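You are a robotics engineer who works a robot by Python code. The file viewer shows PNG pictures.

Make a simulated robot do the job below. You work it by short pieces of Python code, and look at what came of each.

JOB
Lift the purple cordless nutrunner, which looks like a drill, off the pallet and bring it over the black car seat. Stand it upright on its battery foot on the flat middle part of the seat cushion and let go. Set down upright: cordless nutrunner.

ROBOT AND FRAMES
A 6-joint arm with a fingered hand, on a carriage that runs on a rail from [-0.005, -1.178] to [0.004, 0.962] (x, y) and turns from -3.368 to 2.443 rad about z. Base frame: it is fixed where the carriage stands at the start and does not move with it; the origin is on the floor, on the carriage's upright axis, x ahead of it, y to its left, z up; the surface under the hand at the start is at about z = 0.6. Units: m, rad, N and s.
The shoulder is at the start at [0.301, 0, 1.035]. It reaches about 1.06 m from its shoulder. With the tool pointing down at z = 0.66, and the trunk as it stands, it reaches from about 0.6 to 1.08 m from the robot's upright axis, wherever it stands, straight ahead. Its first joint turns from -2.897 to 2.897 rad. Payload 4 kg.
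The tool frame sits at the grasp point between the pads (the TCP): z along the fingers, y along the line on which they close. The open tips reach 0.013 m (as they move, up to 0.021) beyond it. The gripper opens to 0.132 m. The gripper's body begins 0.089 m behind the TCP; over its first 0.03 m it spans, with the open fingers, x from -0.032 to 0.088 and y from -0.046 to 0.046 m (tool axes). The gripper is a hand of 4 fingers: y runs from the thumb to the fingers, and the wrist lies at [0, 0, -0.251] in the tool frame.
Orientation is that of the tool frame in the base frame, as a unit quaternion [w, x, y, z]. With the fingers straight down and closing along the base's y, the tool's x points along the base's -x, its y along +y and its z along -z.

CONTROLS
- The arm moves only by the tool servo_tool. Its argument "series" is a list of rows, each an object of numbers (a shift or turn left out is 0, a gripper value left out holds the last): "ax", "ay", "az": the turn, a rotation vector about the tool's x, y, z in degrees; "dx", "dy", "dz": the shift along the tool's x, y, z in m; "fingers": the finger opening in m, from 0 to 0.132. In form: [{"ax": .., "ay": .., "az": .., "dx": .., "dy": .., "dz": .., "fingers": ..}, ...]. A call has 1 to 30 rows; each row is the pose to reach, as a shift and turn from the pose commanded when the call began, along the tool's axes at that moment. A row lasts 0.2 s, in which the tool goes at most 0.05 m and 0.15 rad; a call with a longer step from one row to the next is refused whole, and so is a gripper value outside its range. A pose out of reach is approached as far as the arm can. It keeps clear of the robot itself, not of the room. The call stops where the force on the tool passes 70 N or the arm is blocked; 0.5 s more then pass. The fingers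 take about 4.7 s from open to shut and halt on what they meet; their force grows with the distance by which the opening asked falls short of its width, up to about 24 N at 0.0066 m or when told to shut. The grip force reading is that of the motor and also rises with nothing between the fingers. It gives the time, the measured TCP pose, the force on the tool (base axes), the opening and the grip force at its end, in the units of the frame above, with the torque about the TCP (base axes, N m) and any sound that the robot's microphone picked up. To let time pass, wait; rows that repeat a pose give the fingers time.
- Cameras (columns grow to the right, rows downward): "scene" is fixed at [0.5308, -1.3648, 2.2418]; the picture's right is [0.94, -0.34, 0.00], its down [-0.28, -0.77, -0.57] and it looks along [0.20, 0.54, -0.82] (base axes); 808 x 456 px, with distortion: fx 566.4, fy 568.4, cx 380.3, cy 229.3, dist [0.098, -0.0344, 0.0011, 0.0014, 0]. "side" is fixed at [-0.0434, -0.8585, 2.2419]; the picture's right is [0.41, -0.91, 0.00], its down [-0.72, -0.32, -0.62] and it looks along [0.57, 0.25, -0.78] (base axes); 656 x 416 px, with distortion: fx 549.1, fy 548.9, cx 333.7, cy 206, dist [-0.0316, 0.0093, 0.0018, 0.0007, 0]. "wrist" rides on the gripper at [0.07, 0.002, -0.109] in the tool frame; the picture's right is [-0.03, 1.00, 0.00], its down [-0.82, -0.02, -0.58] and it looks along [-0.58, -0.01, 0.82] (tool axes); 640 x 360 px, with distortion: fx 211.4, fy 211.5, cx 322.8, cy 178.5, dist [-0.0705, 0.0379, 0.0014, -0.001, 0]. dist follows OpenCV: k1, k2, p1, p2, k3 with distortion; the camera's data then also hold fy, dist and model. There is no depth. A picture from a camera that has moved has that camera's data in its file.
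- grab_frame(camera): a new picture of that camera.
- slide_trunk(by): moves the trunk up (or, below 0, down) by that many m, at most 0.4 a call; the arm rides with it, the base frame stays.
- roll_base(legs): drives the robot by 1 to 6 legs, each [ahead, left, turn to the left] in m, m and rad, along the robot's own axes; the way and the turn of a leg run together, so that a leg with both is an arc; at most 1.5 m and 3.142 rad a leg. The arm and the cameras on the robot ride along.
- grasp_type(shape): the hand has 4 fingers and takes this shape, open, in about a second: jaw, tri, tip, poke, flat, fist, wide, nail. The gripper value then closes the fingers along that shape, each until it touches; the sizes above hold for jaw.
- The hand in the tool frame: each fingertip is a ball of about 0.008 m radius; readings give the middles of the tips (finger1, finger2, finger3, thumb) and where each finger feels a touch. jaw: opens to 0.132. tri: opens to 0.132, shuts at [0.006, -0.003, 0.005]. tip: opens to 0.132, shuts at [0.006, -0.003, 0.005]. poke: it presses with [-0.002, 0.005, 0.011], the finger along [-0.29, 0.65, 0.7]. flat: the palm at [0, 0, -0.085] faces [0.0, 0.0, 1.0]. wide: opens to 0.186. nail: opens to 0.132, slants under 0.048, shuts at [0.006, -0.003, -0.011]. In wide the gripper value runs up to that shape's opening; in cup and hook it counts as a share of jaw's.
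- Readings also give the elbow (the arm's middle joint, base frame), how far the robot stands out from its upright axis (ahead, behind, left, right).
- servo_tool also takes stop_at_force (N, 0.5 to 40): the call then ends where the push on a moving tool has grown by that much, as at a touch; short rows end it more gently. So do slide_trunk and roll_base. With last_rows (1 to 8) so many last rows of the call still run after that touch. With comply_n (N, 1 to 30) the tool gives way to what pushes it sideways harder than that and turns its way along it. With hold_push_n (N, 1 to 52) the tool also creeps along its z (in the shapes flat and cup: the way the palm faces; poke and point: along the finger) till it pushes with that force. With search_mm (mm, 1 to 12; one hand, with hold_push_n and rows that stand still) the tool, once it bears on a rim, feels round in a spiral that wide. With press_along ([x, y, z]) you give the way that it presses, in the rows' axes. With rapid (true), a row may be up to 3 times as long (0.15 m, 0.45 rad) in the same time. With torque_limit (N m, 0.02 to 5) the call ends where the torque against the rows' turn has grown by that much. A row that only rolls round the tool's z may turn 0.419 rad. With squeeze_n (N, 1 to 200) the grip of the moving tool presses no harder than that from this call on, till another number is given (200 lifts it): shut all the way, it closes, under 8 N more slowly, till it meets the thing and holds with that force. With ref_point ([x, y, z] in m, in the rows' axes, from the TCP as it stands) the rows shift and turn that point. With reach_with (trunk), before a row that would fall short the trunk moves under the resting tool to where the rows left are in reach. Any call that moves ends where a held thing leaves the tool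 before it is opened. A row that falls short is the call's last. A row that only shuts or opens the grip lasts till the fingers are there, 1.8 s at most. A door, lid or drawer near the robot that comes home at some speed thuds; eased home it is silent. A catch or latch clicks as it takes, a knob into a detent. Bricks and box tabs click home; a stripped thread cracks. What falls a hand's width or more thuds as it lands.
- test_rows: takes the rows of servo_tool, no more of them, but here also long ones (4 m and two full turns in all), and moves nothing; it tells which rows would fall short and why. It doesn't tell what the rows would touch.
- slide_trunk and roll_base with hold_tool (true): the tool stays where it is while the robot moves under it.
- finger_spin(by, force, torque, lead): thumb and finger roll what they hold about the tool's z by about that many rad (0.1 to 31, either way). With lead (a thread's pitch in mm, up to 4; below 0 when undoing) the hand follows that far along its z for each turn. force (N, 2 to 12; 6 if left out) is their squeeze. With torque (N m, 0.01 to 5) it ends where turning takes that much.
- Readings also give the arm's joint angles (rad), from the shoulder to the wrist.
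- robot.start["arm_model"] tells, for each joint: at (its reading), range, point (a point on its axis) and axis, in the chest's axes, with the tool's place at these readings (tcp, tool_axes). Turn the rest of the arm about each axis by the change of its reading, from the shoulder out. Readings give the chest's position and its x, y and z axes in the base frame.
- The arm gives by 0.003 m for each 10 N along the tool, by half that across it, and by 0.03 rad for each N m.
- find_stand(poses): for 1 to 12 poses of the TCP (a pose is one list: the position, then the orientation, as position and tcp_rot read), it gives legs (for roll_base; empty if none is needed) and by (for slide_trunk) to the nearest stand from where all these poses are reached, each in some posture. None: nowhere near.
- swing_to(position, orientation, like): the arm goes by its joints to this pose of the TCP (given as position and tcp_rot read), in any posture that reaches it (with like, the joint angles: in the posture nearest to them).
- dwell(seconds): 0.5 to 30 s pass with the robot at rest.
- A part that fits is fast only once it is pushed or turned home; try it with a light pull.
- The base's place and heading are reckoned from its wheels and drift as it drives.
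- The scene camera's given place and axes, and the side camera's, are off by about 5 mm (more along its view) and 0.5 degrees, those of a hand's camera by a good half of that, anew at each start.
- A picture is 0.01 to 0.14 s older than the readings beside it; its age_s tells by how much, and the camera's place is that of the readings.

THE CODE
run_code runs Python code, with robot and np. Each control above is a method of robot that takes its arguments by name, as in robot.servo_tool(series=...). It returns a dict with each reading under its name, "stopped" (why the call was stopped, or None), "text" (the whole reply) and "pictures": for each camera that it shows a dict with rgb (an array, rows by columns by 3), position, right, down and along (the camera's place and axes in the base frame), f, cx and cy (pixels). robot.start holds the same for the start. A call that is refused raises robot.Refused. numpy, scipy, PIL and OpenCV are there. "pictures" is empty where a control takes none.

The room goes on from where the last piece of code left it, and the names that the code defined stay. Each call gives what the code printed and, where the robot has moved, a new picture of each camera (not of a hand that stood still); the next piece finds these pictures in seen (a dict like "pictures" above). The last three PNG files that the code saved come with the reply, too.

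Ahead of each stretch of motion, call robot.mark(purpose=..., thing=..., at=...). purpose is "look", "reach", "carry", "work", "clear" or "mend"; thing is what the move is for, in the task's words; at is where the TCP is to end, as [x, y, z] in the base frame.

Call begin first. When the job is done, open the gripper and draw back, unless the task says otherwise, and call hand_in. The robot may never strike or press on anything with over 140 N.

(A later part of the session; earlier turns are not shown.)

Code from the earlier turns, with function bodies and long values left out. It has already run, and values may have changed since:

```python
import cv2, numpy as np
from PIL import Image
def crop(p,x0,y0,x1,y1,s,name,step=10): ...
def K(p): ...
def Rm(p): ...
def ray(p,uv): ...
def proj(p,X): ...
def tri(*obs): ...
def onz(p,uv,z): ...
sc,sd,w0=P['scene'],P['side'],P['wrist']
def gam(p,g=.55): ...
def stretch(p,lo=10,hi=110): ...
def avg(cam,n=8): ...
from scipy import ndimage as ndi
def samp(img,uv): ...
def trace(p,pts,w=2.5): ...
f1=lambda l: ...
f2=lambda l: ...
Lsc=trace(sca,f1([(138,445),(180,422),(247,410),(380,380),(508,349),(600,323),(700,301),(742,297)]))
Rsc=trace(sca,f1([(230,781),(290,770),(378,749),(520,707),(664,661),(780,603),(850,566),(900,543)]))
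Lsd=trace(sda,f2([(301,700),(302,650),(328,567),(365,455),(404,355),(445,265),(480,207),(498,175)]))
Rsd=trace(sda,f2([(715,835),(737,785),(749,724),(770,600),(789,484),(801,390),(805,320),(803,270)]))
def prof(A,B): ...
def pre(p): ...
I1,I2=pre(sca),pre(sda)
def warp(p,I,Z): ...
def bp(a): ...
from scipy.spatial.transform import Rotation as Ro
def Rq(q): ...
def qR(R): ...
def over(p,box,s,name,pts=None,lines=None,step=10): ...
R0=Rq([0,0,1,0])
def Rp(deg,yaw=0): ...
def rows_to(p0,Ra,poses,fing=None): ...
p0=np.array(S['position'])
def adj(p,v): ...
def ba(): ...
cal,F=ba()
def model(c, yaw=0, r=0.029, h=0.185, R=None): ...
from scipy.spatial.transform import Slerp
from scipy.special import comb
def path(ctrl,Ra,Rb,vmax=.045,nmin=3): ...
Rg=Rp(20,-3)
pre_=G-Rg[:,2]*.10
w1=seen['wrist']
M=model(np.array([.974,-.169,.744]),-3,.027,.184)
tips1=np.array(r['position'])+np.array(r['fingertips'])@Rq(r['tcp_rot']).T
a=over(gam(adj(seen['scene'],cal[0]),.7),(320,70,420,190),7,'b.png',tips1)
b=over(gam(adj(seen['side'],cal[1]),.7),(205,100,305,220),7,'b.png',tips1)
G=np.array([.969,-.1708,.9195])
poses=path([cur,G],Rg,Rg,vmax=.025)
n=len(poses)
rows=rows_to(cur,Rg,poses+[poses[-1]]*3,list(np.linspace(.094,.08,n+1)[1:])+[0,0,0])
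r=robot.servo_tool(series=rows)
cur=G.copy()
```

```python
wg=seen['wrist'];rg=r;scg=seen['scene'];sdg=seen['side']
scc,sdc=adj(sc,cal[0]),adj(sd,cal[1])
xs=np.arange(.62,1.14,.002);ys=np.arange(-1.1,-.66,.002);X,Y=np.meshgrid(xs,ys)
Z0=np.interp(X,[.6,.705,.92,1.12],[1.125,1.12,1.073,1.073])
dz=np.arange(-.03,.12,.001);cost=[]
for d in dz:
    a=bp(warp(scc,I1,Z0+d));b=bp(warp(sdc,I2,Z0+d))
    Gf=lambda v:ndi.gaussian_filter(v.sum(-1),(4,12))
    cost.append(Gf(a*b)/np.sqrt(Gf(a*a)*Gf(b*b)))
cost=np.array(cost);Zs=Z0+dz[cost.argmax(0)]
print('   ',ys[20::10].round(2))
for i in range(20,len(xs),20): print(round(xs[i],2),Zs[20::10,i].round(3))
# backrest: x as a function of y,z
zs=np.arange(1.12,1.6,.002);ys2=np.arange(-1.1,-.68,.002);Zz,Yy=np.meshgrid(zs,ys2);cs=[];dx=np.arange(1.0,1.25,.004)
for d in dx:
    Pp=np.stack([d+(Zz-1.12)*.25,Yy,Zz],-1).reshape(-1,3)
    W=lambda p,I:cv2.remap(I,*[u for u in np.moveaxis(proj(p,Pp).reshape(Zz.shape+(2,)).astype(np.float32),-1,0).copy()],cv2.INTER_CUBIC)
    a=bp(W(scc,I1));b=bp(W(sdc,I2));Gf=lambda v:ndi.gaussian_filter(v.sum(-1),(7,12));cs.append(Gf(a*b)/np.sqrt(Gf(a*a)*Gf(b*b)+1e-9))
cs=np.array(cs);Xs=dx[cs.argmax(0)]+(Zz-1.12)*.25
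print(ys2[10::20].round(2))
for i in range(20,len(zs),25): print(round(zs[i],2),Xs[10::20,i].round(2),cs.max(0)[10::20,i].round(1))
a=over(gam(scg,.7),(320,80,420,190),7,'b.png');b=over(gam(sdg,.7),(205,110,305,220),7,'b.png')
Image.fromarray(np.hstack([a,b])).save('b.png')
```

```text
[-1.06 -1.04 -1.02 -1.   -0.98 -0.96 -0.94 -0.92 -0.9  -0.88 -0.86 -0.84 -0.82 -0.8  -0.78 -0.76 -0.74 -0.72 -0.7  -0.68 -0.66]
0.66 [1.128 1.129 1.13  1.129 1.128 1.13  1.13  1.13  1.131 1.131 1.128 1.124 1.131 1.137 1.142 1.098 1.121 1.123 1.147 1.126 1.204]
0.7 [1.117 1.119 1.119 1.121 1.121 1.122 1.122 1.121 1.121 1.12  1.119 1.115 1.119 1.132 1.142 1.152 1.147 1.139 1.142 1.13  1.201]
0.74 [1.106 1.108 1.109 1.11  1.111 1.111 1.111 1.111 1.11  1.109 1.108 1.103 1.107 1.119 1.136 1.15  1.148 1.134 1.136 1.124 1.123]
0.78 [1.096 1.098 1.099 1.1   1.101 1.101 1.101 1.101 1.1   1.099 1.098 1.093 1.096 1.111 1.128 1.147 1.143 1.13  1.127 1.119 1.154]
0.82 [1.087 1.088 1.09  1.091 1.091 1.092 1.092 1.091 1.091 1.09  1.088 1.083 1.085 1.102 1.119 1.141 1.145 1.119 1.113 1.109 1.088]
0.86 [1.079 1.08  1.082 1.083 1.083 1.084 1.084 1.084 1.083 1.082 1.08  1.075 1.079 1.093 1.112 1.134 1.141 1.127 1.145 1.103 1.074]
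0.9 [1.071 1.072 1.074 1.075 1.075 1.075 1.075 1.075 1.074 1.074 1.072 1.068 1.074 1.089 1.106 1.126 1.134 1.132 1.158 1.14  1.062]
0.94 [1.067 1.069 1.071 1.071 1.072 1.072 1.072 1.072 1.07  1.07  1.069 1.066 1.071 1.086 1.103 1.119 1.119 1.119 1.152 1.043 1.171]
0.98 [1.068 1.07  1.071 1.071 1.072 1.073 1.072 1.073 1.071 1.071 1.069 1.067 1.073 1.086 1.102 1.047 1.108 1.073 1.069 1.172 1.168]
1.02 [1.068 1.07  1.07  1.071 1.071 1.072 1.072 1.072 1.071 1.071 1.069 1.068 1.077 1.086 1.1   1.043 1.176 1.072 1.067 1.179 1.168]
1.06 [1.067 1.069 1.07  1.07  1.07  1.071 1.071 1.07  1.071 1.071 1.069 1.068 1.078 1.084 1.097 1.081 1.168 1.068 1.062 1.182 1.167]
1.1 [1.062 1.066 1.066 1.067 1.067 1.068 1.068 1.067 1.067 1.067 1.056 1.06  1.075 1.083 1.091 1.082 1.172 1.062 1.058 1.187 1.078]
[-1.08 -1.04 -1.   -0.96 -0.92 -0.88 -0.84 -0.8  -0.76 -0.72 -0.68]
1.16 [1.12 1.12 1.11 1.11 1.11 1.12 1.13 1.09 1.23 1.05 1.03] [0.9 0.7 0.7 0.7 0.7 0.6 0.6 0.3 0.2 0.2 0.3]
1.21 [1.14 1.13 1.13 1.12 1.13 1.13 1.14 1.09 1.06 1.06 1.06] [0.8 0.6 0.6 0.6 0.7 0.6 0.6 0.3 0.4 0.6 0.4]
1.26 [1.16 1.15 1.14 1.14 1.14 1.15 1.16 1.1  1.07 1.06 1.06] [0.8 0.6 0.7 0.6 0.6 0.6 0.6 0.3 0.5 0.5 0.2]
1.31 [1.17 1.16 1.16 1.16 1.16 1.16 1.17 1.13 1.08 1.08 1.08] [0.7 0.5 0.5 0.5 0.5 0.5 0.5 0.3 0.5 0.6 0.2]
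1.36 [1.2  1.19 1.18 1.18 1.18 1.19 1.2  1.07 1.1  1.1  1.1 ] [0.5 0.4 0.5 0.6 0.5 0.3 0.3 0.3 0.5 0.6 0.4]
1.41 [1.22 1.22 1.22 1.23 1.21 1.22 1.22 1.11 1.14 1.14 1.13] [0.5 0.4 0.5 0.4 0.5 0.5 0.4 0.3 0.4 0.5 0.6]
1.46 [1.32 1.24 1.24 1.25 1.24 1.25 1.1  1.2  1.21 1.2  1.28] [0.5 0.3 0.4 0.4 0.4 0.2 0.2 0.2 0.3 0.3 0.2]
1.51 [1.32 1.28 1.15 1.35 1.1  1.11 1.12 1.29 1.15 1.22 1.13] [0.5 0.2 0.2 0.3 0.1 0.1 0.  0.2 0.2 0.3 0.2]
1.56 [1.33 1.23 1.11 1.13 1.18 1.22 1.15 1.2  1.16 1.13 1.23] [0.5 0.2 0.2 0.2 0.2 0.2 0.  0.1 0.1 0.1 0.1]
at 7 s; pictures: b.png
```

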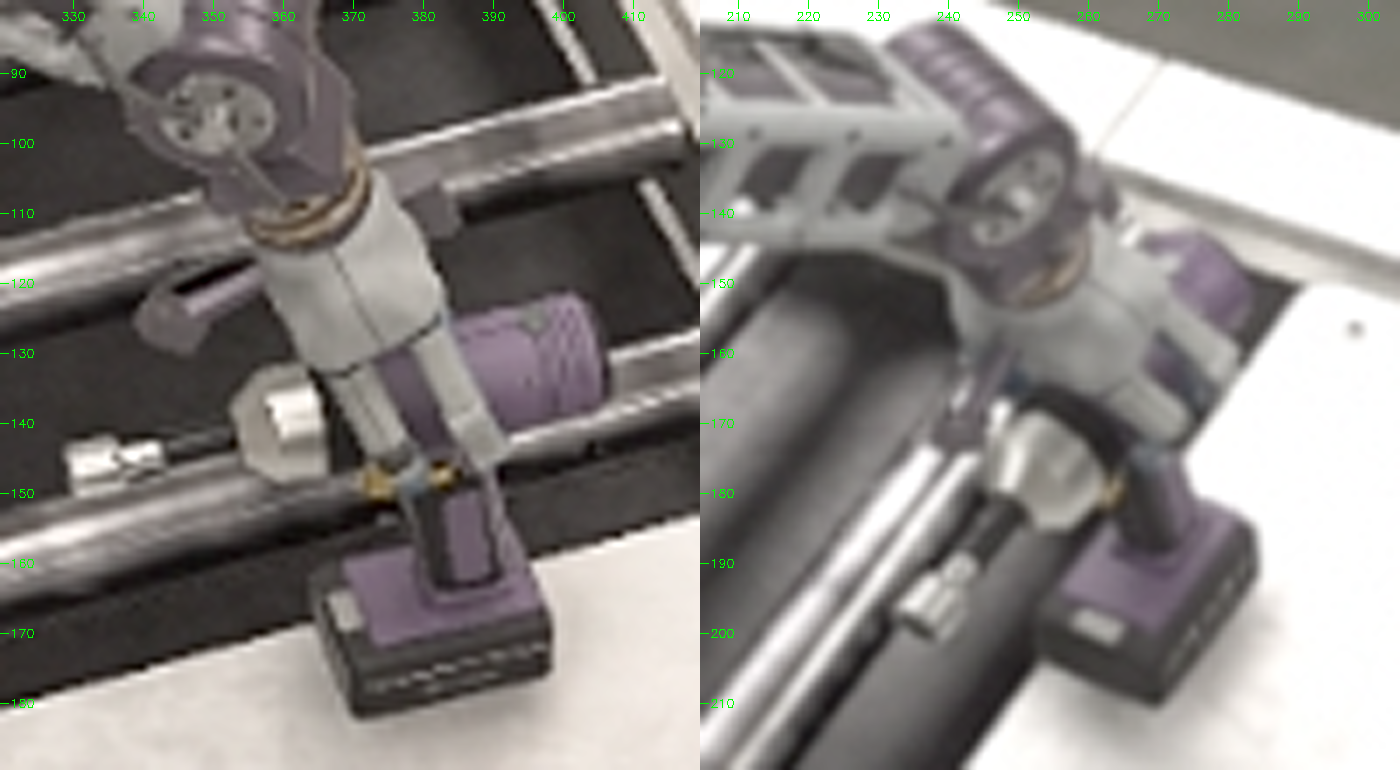

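```python
A=np.array([.84,-.15,1.26])
poses=[(cur+[0,0,h],Rg) for h in (.002,.006,.012,.02)]
poses+=path([cur+[0,0,.02],cur+[0,0,.14],A+[.02,0,-.12],A],Rg,Rg,vmax=.035)[1:]
rows=rows_to(cur,Rg,poses)
t=robot.test_rows(series=rows)['text'];print(len(rows),t)
if t.startswith('every row'):
    robot.mark(purpose='carry',thing='cordless nutrunner',at=[.975,-.963,1.247])
    r=robot.servo_tool(series=rows);print(r['text']);cur=A.copy()
```

```text
17 every row is in reach
fingertips at the last pose, as now bent (base frame): [[0.826, -0.125, 1.249], [0.86, -0.119, 1.261], [0.856, -0.181, 1.261], [0.822, -0.175, 1.25]]
t: 11.2
position: [0.8399, -0.1517, 1.2602]
tcp_rot: [0.174, 0.028, 0.984, -0.005]
contact_force: [0.3, 0.0, -13.6]
ft_torque: [-0.02, -0.02, -0.01]
opening: 0.0413
grasp_force: 24.7
shape: jaw
fingertips: [[0.0185, 0.0258, 0.0045], [-0.0176, 0.0327, 0.004], [-0.0178, -0.0298, 0.0052], [0.0194, -0.0238, 0.0041]]
touch: [[0.0176, 0.0214, 0.0024], [-0.0187, 0.0271, 0.0043], [-0.0189, -0.0263, 0.0039], [0.0182, -0.0248, -0.0082]]
joint angles: [0.312, 0.143, 0.0, 1.407, 0.093, 1.253, -1.841]
elbow: [0.3987, -0.0326, 1.4478]
joints allow a turn about the tool's z of: [4.712, -1.047]
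trunk travel left (down, up): [-0.35, 0.278]
robot x, y, heading: [0.0025, -0.0009, -0.002]
stands out: [0.872, 0.3, 1.192, 1.409]
chest position: [0.3008, -0.0008, 1.0343]
chest axes: [[1.0, 0.0, -0.0004], [0.0, 1.0, 0.0001], [0.0004, -0.0001, 1.0]]
at 11 s; pictures: scene, wrist, side
```

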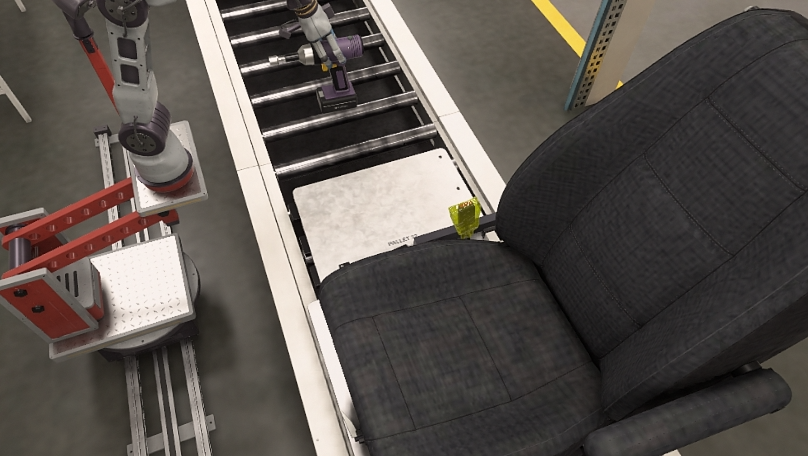

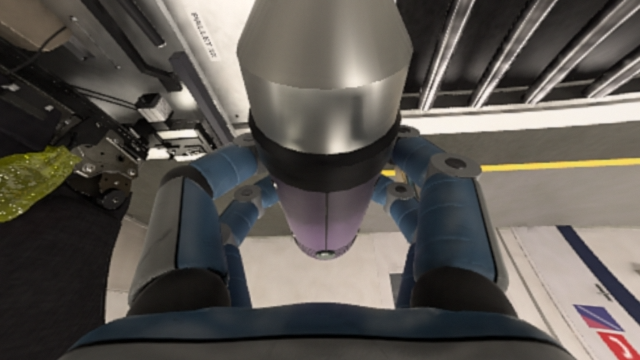

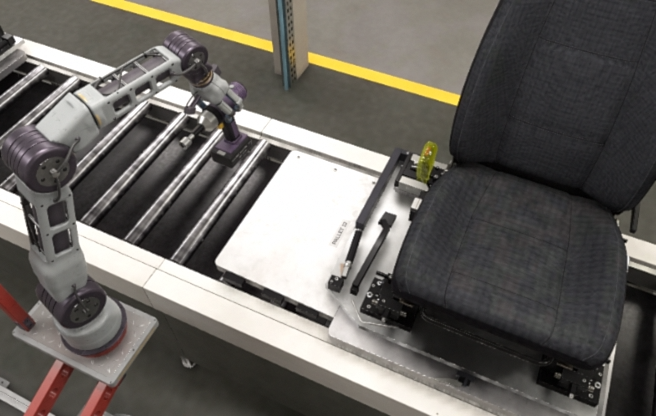

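```python
robot.mark(purpose='carry',thing='cordless nutrunner',at=[.975,-.963,1.247])
r=robot.slide_trunk(by=.12);print(r['text'])
p=np.array(r['position']);Rc=Rq(r['tcp_rot'])
t=robot.test_rows(series=rows_to(p,Rc,[([.93,p[1],1.34],Rg),([.975,p[1],1.29],Rg),([.975,p[1],1.235],Rg),([.94,p[1],1.345],Rg)]))['text'];print(t)
if r['stopped'] is None and p[2]>1.37 and p[0]<.86 and r['contact_force'][2]<-11 and t.startswith('every row'):
    r=robot.roll_base(legs=[[-.002,-.812,0]]);print(r['text'])
```

```text
t: 13.2
position: [0.8392, -0.1502, 1.3777]
tcp_rot: [0.174, 0.028, 0.984, -0.005]
contact_force: [0.3, 0.1, -13.0]
ft_torque: [0.03, -0.01, 0.05]
opening: 0.041
grasp_force: 23.7
shape: jaw
fingertips: [[0.0185, 0.0258, 0.0045], [-0.0176, 0.0327, 0.004], [-0.0178, -0.0298, 0.0052], [0.0184, -0.0247, 0.0037]]
touch: [[0.0173, 0.021, 0.0024], [-0.0187, 0.0275, 0.0041], [-0.0187, -0.026, 0.0038], [0.0167, -0.0253, -0.007]]
joint angles: [0.281, 0.272, 0.0, 1.236, 0.08, 1.293, -1.805]
elbow: [0.391, -0.0424, 1.5519]
trunk travel left (down, up): [-0.47, 0.158]
robot x, y, heading: [0.0025, -0.0009, -0.002]
stands out: [0.872, 0.3, 1.192, 1.409]
chest position: [0.2498, -0.0012, 1.1544]
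chest axes: [[1.0, 0.0, -0.0003], [0.0, 1.0, 0.0001], [0.0003, -0.0001, 1.0]]
every row is in reach
fingertips at the last pose, as now bent (base frame): [[0.926, -0.124, 1.336], [0.96, -0.119, 1.349], [0.957, -0.181, 1.349], [0.923, -0.174, 1.337]]
t: 17.3
position: [0.8369, -0.9384, 1.3788]
tcp_rot: [0.174, 0.024, 0.985, -0.004]
contact_force: [0.1, -0.8, -14.0]
ft_torque: [-0.03, -0.05, 0.0]
opening: 0.0411
grasp_force: 24.4
shape: jaw
fingertips: [[0.0185, 0.0258, 0.0045], [-0.0176, 0.0327, 0.004], [-0.0178, -0.0298, 0.0052], [0.0184, -0.0247, 0.0037]]
touch: [[0.0179, 0.0211, 0.0015], [-0.019, 0.0274, 0.0043], [-0.0188, -0.0259, 0.004], [0.0168, -0.0259, -0.0071]]
joint angles: [0.281, 0.272, 0.0, 1.236, 0.08, 1.293, -1.806]
elbow: [0.3883, -0.835, 1.5523]
trunk travel left (down, up): [-0.47, 0.158]
robot x, y, heading: [-0.0088, -0.7964, 0.008]
stands out: [0.872, 0.3, 1.988, 0.615]
chest position: [0.2468, -0.7932, 1.155]
chest axes: [[1.0, 0.008, -0.0005], [-0.008, 1.0, 0.0003], [0.0005, -0.0003, 1.0]]
at 17 s; pictures: scene, wrist, side
```

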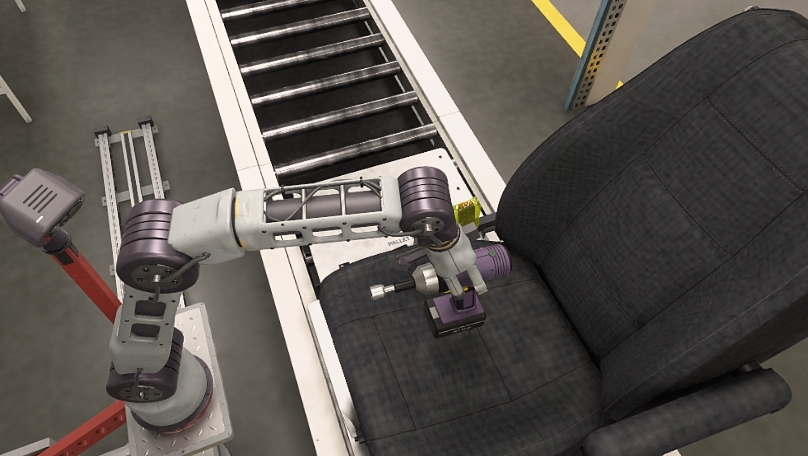

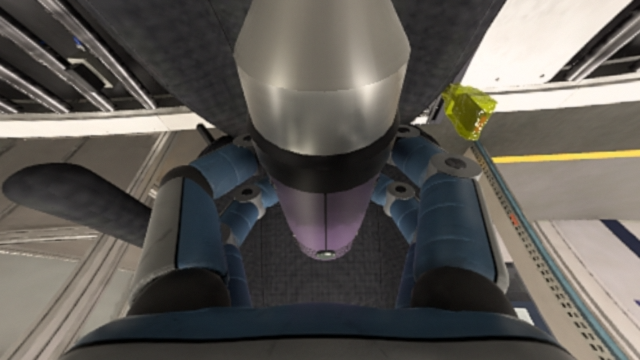

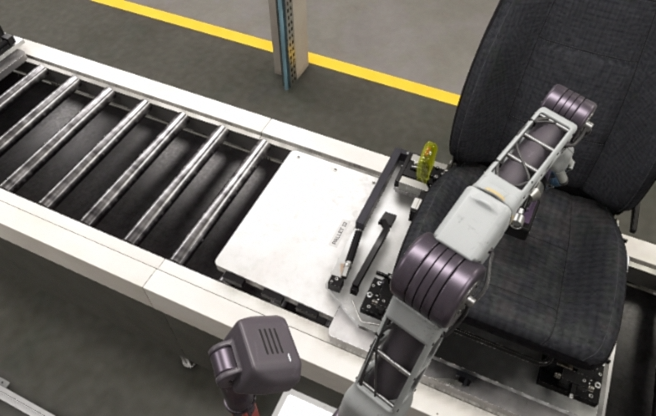

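```python
pg=np.array(rg['position']);Rgm=Rq(rg['tcp_rot'])
cN=np.array([.974,-.171,.744]);RN=Ro.from_euler('z',-3,degrees=True).as_matrix()
def held(r,off=np.zeros(3)):
    p=np.array(r['position']);D=Rq(r['tcp_rot'])@Rgm.T
    return p+D@(cN-pg)+off,D@RN
c,Rn=held(r);print(c,Ro.from_matrix(Rn).as_rotvec(degrees=True))
M=model(c,0,.027,.184,Rn)
T=model(np.array([.98,-.966,1.072]),0)[5:6]
over(gam(adj(seen['scene'],cal[0]),.6),(360,225,550,385),6,'a.png',None,M+T);over(gam(adj(seen['side'],cal[1]),.6),(480,140,600,260),8,'b.png',None,M+T)
over(gam(adj(scg,cal[0]),.6),(320,105,430,195),10,'c.png',None,model(cN,-3,.027,.184));
```

```text
[ 0.84237328 -0.93873178  1.20388573] [-0.28583926  0.13221378 -2.69906599]
at 17 s; pictures: a.png, b.png, c.png
```

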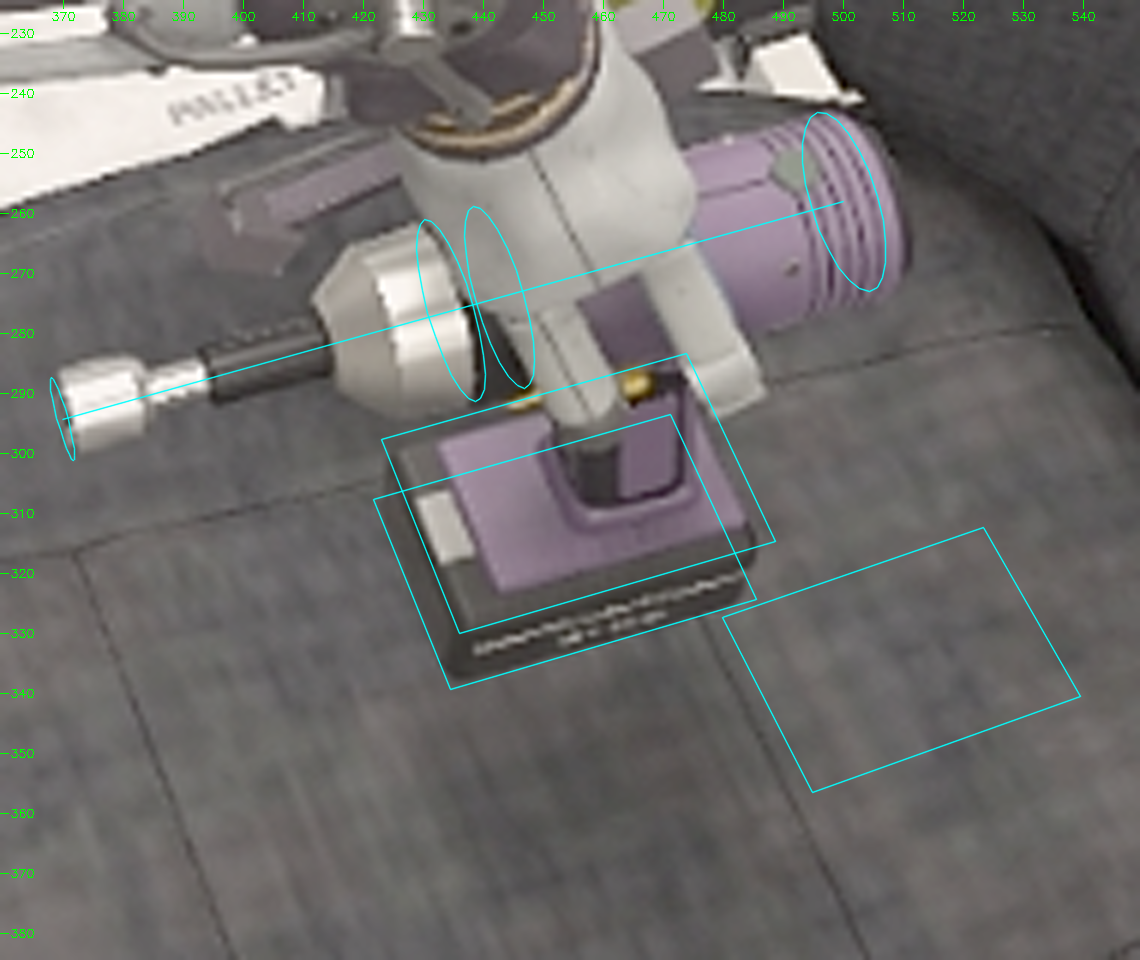

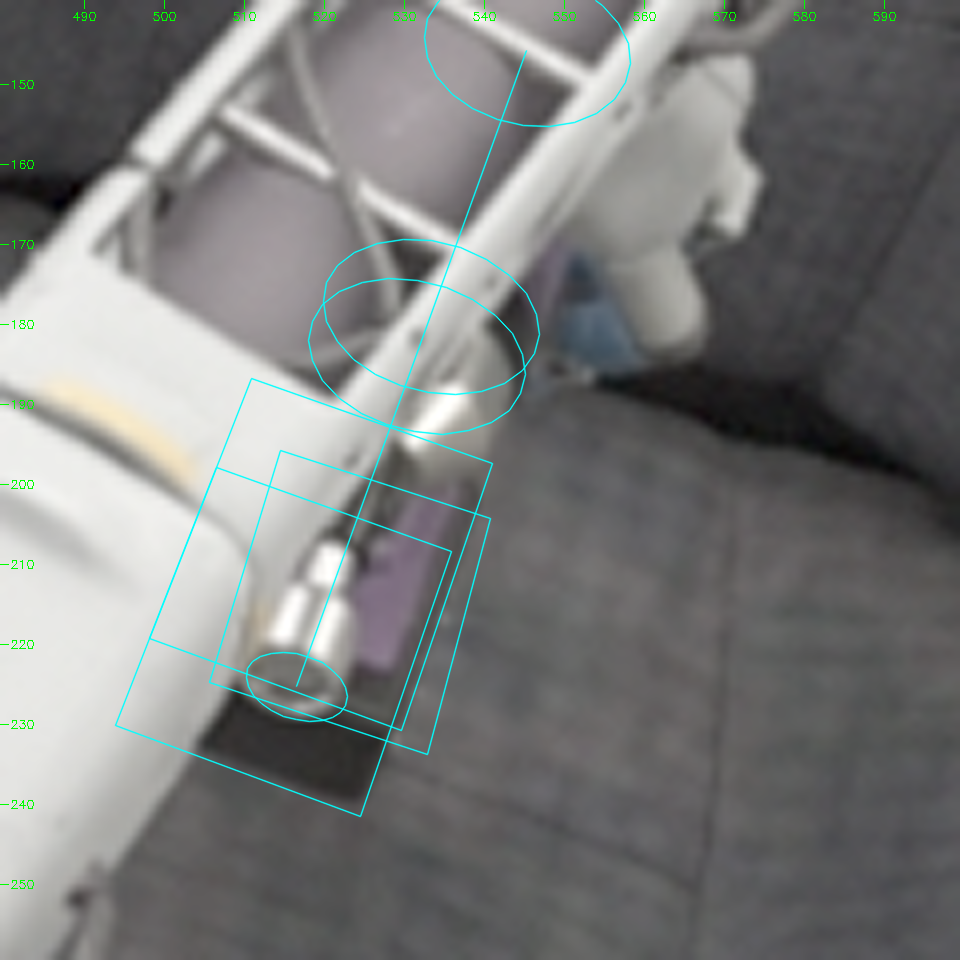

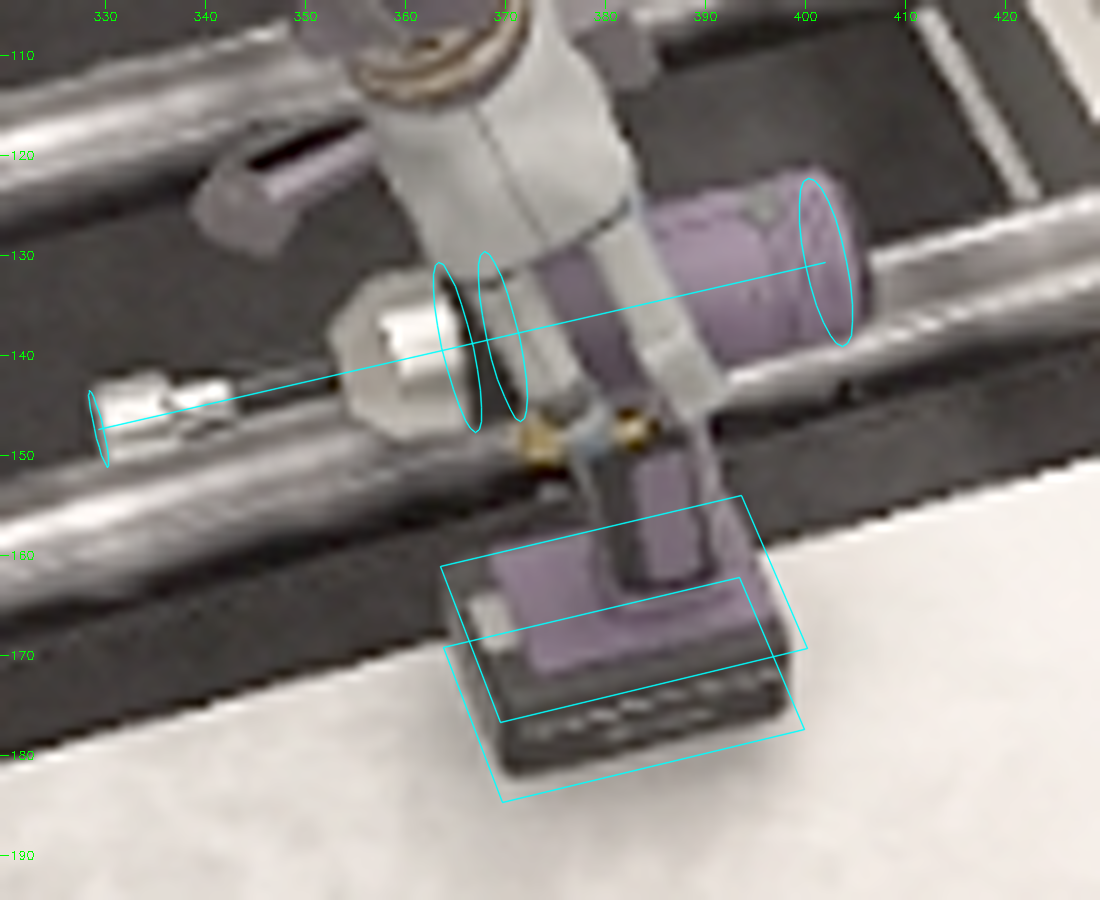

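```python
p=np.array(r['position']);Rc=Rq(r['tcp_rot'])
Tg=np.array([.9745,-.966,1.247]);H=Tg+[0,0,.018]
poses=path([p,[.93,-.96,1.35],H+[0,0,.05],H],Rc,Rc,vmax=.032)
rows=rows_to(p,Rc,poses)
t=robot.test_rows(series=rows)['text'];print(len(rows),t)
if t.startswith('every row'):
    robot.mark(purpose='carry',thing='cordless nutrunner',at=Tg.tolist())
    r=robot.servo_tool(series=rows);print(r['text'])
    if r['stopped'] is None and r['contact_force'][2]<-11:
        rows=rows_to(H,Rc,[(H-[0,0,h],Rc) for h in np.r_[.004,.008,.011,np.arange(.013,.036,.0015)]])
        r=robot.servo_tool(series=rows,stop_at_force=9);print(r['text'])
```

```text
9 every row is in reach
fingertips at the last pose, as now bent (base frame): [[0.961, -0.94, 1.255], [0.995, -0.935, 1.268], [0.992, -0.997, 1.267], [0.958, -0.99, 1.256]]
t: 20.3
position: [0.9744, -0.9662, 1.2678]
tcp_rot: [0.175, 0.023, 0.984, -0.003]
contact_force: [-0.9, 0.1, -12.7]
ft_torque: [-0.01, -0.04, -0.01]
opening: 0.0408
grasp_force: 23.8
shape: jaw
fingertips: [[0.0185, 0.0258, 0.0045], [-0.0185, 0.0315, 0.005], [-0.0178, -0.0298, 0.0052], [0.0194, -0.0256, 0.0039]]
touch: [[0.0184, 0.0205, 0.0018], [-0.0186, 0.0273, 0.0039], [-0.0188, -0.0259, 0.0043], [0.0181, -0.0251, -0.0082]]
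joint angles: [0.267, 0.648, 0.0, 0.934, 0.077, 1.218, -1.796]
elbow: [0.5243, -0.8638, 1.4665]
joints allow a turn about the tool's z of: [4.712, -1.222]
trunk travel left (down, up): [-0.47, 0.158]
robot x, y, heading: [-0.0056, -0.7946, 0.006]
stands out: [1.008, 0.3, 1.987, 0.615]
chest position: [0.2461, -0.7937, 1.1549]
chest axes: [[1.0, 0.0079, -0.0004], [-0.0079, 1.0, 0.0001], [0.0004, -0.0001, 1.0]]
t: 22.3
position: [0.9746, -0.9661, 1.2542]
tcp_rot: [0.175, 0.023, 0.984, -0.003]
contact_force: [0.7, 0.9, -10.8]
ft_torque: [0.05, -0.07, -0.03]
opening: 0.0413
grasp_force: 24.4
shape: jaw
fingertips: [[0.0185, 0.0249, 0.0034], [-0.0185, 0.0315, 0.005], [-0.0175, -0.0315, 0.005], [0.0194, -0.0256, 0.0039]]
touch: [[0.0171, 0.0204, 0.002], [-0.0197, 0.0269, 0.004], [-0.0189, -0.0264, 0.004], [0.0172, -0.0252, -0.0085]]
joint angles: [0.267, 0.648, 0.0, 0.97, 0.08, 1.182, -1.799]
elbow: [0.5242, -0.8678, 1.4681]
joints allow a turn about the tool's z of: [4.712, -1.222]
trunk travel left (down, up): [-0.47, 0.158]
robot x, y, heading: [-0.0056, -0.7946, 0.006]
stands out: [1.009, 0.3, 1.987, 0.615]
chest position: [0.2461, -0.7936, 1.1549]
chest axes: [[1.0, 0.0079, -0.0004], [-0.0079, 1.0, 0.0001], [0.0004, 0.0, 1.0]]
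stopped in row 7: the force on the tool changed by as much as was asked; the commanded pose now lies on the row's line, as far along as the tool got
at 22 s; pictures: scene, wrist, side
```

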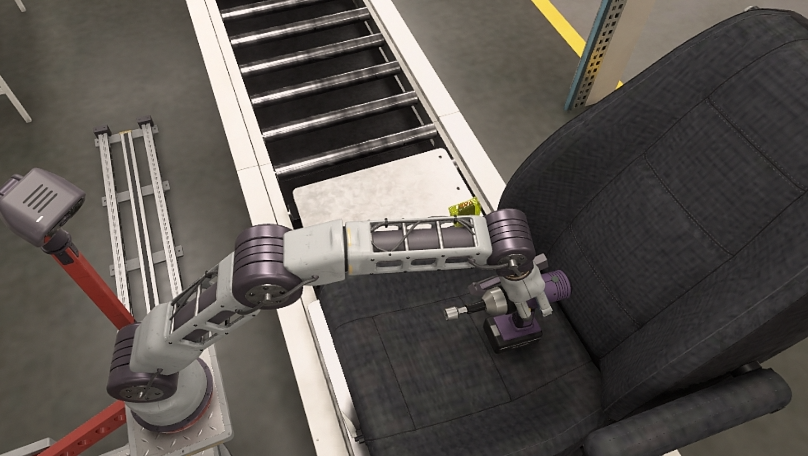

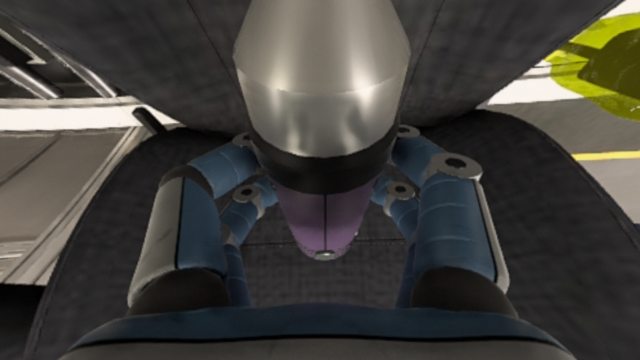

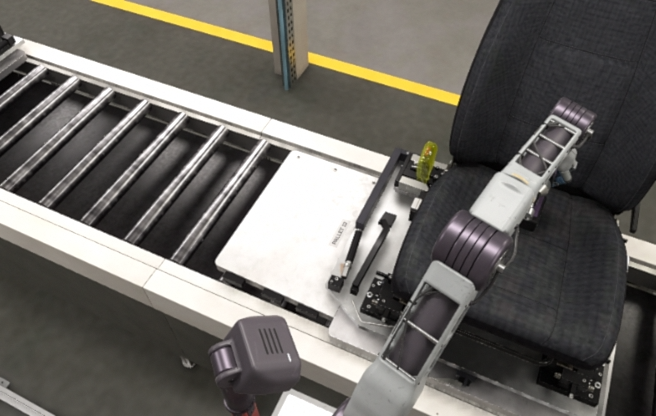

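```python
p=np.array(r['position'])
robot.mark(purpose='carry',thing='cordless nutrunner',at=(p-[0,0,.003]).tolist())
r=robot.servo_tool(series=rows_to(p,Rc,[(p-[0,0,h],Rc) for h in (.001,.002,.003)]));print(r['text'])
```

```text
t: 22.9
position: [0.9741, -0.9657, 1.2542]
tcp_rot: [0.176, 0.025, 0.984, -0.004]
contact_force: [2.4, 0.0, -5.4]
ft_torque: [0.05, -0.07, 0.0]
opening: 0.0413
grasp_force: 23.8
shape: jaw
fingertips: [[0.0185, 0.0249, 0.0034], [-0.0185, 0.0315, 0.005], [-0.0175, -0.0315, 0.005], [0.0194, -0.0256, 0.0039]]
touch: [[0.0163, 0.0216, 0.0029], [-0.0188, 0.0272, 0.0036], [-0.0192, -0.026, 0.0041], [0.0181, -0.0247, -0.008]]
joint angles: [0.267, 0.642, 0.0, 0.977, 0.08, 1.175, -1.799]
elbow: [0.5215, -0.864, 1.4707]
joints allow a turn about the tool's z of: [4.712, -1.222]
trunk travel left (down, up): [-0.47, 0.158]
robot x, y, heading: [-0.0056, -0.7946, 0.006]
stands out: [1.009, 0.3, 1.987, 0.615]
chest position: [0.246, -0.7936, 1.1549]
chest axes: [[1.0, 0.0079, -0.0003], [-0.0079, 1.0, 0.0001], [0.0003, 0.0, 1.0]]
at 23 s; pictures: scene, wrist, side
```

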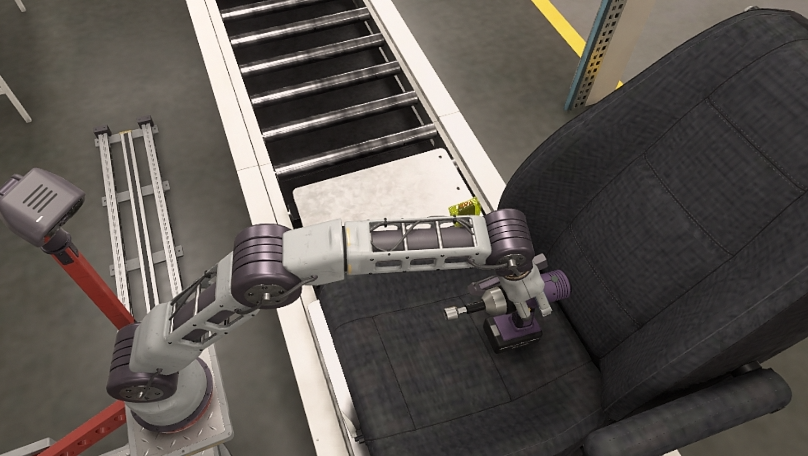

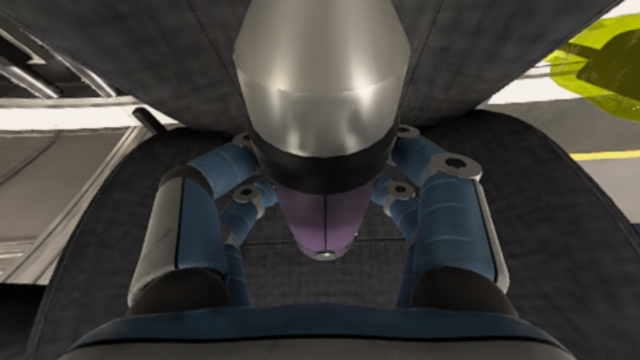

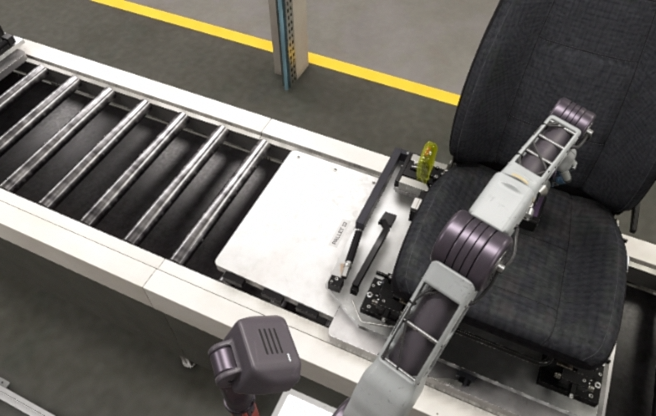

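```python
g=robot.grab_frame(camera='wrist');print({k:v for k,v in g.items() if k!='pictures'})
w3=avg('wrist',4);s3=avg('scene',4);d3=avg('side',4)
c,Rn=held(r);print(c,Ro.from_matrix(Rn).as_rotvec(degrees=True))
M=model(c,0,.027,.184,Rn)
sc_,sd_=sc,sd;sc,sd=scc,sdc
pl2=prof(Lsc,Lsd);pr2=prof(Rsc,Rsd);sc,sd=sc_,sd_
over(gam(adj(s3,cal[0]),.55),(435,255,585,375),8,'a.png',None,M)
over(stretch(adj(w3,cal[2]),10,100),(100,0,540,180),3,'b.png',np.vstack([pl2[60::4],pr2[74::4]]),None,20)
over(gam(adj(d3,cal[1]),.55),(490,140,590,250),8,'c.png',None,M);
```

```text
{'stopped': None, 'text': 'taken', 'taken': ''}
[ 0.98032367 -0.96600082  1.07931076] [-0.26594267 -0.11315013 -2.81430741]
at 23 s; pictures: a.png, b.png, c.png
```

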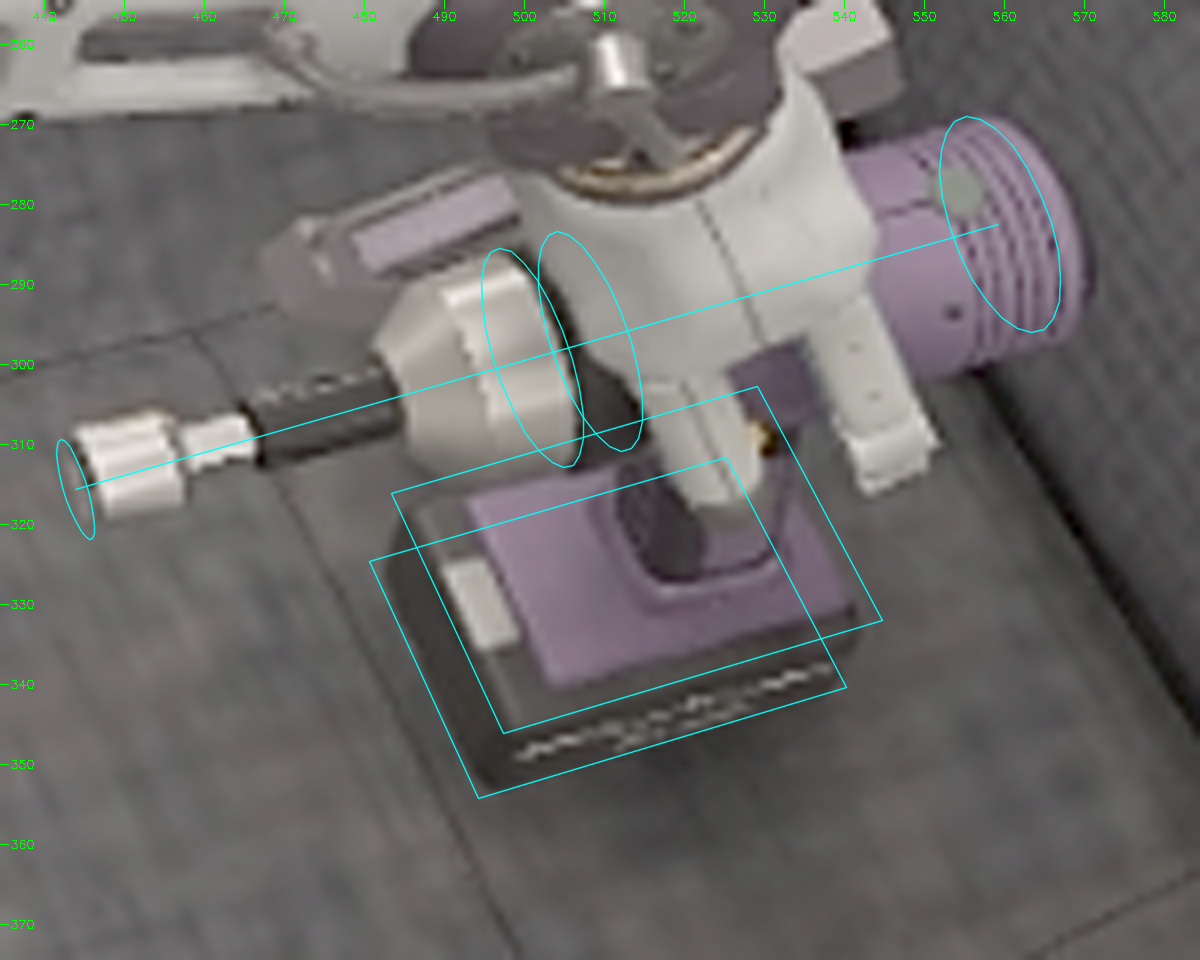

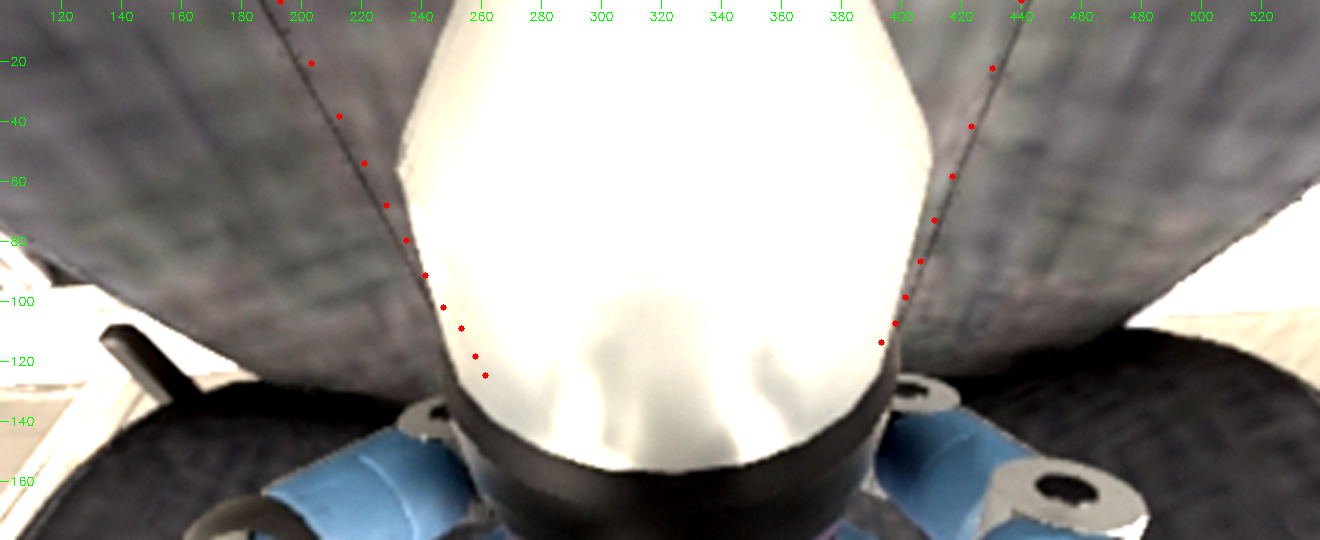

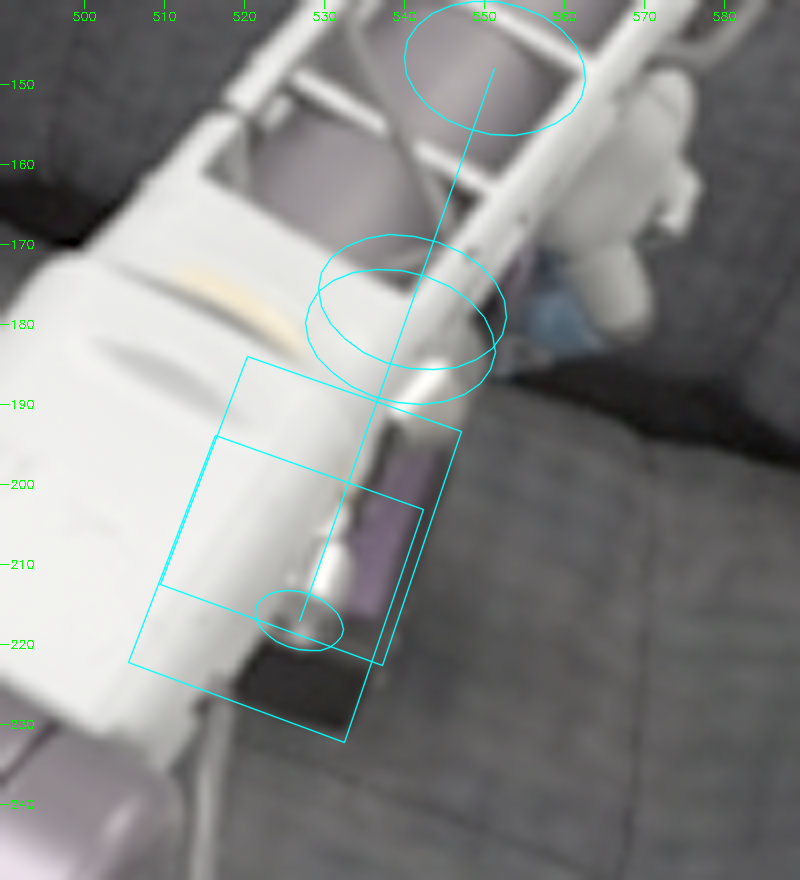

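```python
p=np.array(r['position'])
robot.mark(purpose='clear',thing='cordless nutrunner',at=[.86,-.966,1.41])
r=robot.servo_tool(series=rows_to(p,Rc,[(p-[0,0,h],Rc) for h in (.001,.002,.002,.002,.002)],[0,0,.045,.05,.105]));print(r['text'])
```

```text
t: 26.4
position: [0.9745, -0.965, 1.2487]
tcp_rot: [0.173, 0.024, 0.985, -0.004]
contact_force: [0.2, 0.1, -0.6]
mean force: [0.34, -0.05, -0.03]
ft_torque: [0.0, -0.04, 0.03]
opening: 0.1047
grasp_force: 0.1
shape: jaw
fingertips: [[0.0183, 0.0602, 0.0042], [-0.0177, 0.0597, 0.0064], [-0.0176, -0.0601, 0.0049], [0.0189, -0.06, 0.0051]]
joint angles: [0.265, 0.646, 0.0, 0.984, 0.079, 1.169, -1.799]
elbow: [0.5208, -0.8633, 1.4693]
joints allow a turn about the tool's z of: [4.712, -1.222]
trunk travel left (down, up): [-0.47, 0.158]
robot x, y, heading: [-0.0056, -0.7946, 0.006]
stands out: [1.01, 0.3, 1.987, 0.615]
chest position: [0.2457, -0.7936, 1.155]
chest axes: [[1.0, 0.0079, 0.0], [-0.0079, 1.0, 0.0], [0.0, 0.0, 1.0]]
at 26 s; pictures: scene, wrist, side
```

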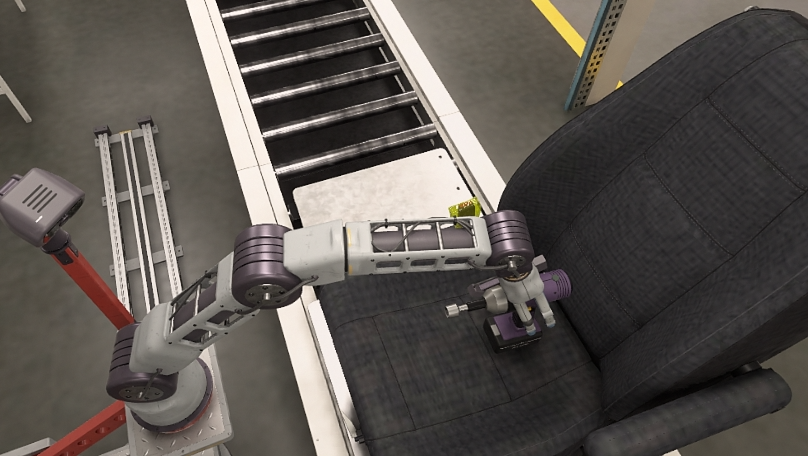

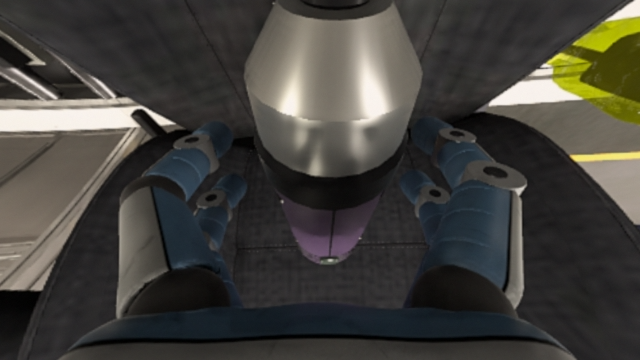

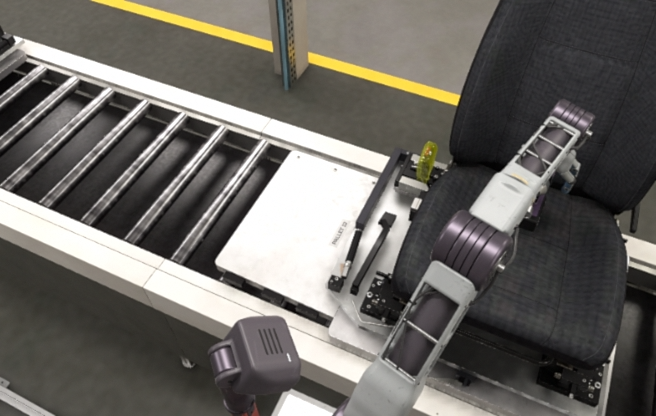

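```python
s4=seen['scene']
p=np.array(r['position']);E=np.array([.83,-.965,1.43])
poses=path([p,p-Rc[:,2]*.13,E],Rc,Rc,vmax=.038)
rows=rows_to(p,Rc,poses,np.linspace(.105,.132,len(poses)+1)[1:])
t=robot.test_rows(series=rows)['text'];print(t)
if t.startswith('every row'):
    robot.mark(purpose='clear',thing='cordless nutrunner',at=E.tolist())
    r=robot.servo_tool(series=rows);print(r['text'])
```

```text
every row is in reach
fingertips at the last pose, as now bent (base frame): [[0.818, -0.905, 1.42], [0.852, -0.907, 1.431], [0.846, -1.028, 1.432], [0.811, -1.025, 1.42]]
t: 28.7
position: [0.8302, -0.9668, 1.4323]
tcp_rot: [0.174, 0.024, 0.984, -0.005]
contact_force: [-1.1, -0.3, -0.2]
ft_torque: [0.02, 0.02, 0.0]
opening: 0.1301
grasp_force: 0.1
shape: jaw
fingertips: [[0.0177, 0.0738, 0.0052], [-0.0182, 0.0739, 0.0051], [-0.0182, -0.0744, 0.0048], [0.0178, -0.0741, 0.0049]]
joint angles: [0.339, 0.316, 0.0, 1.031, 0.098, 1.459, -1.848]
elbow: [0.4064, -0.8468, 1.5414]
joints allow a turn about the tool's z of: [4.712, -1.047]
trunk travel left (down, up): [-0.47, 0.158]
robot x, y, heading: [-0.0056, -0.7946, 0.006]
stands out: [0.866, 0.3, 1.987, 0.615]
chest position: [0.2457, -0.7936, 1.155]
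chest axes: [[1.0, 0.0079, 0.0], [-0.0079, 1.0, 0.0], [0.0, 0.0, 1.0]]
at 29 s; pictures: scene, wrist, side
```

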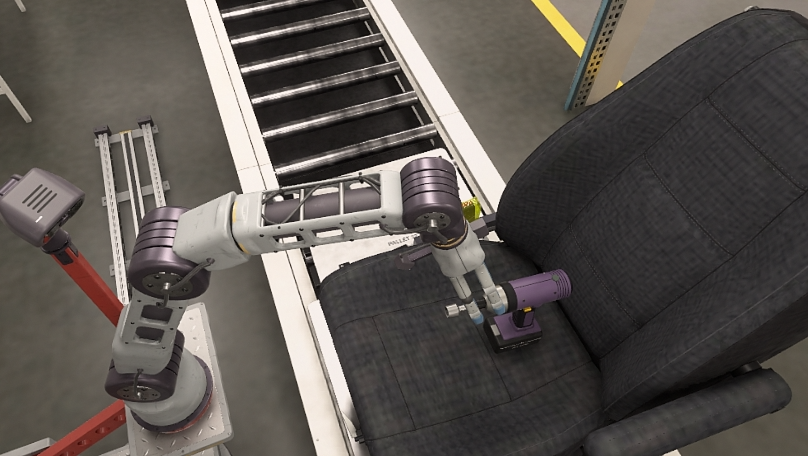

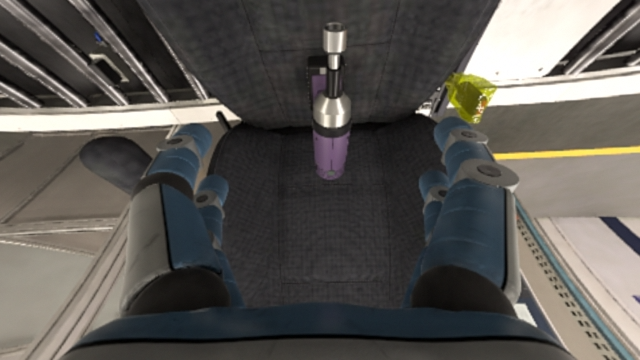

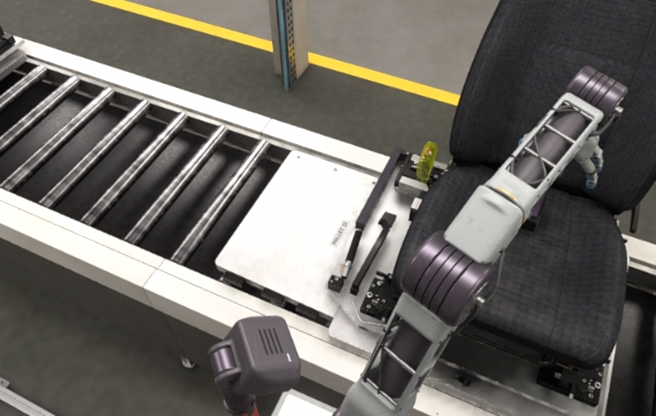

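```python
M=model(np.array([.981,-.965,1.078]),-3,.027,.184)
a=over(gam(adj(s4,cal[0]),.55),(435,255,585,375),5,'a.png',None,M);b=over(gam(adj(seen['scene'],cal[0]),.55),(435,255,585,375),5,'a.png',None,M)
Image.fromarray(np.hstack([a,b])).save('a.png')
over(gam(adj(seen['wrist'],cal[2]),.7),(220,0,440,200),5,'b.png',None,M,20);
```

```text
at 29 s; pictures: a.png, b.png
```

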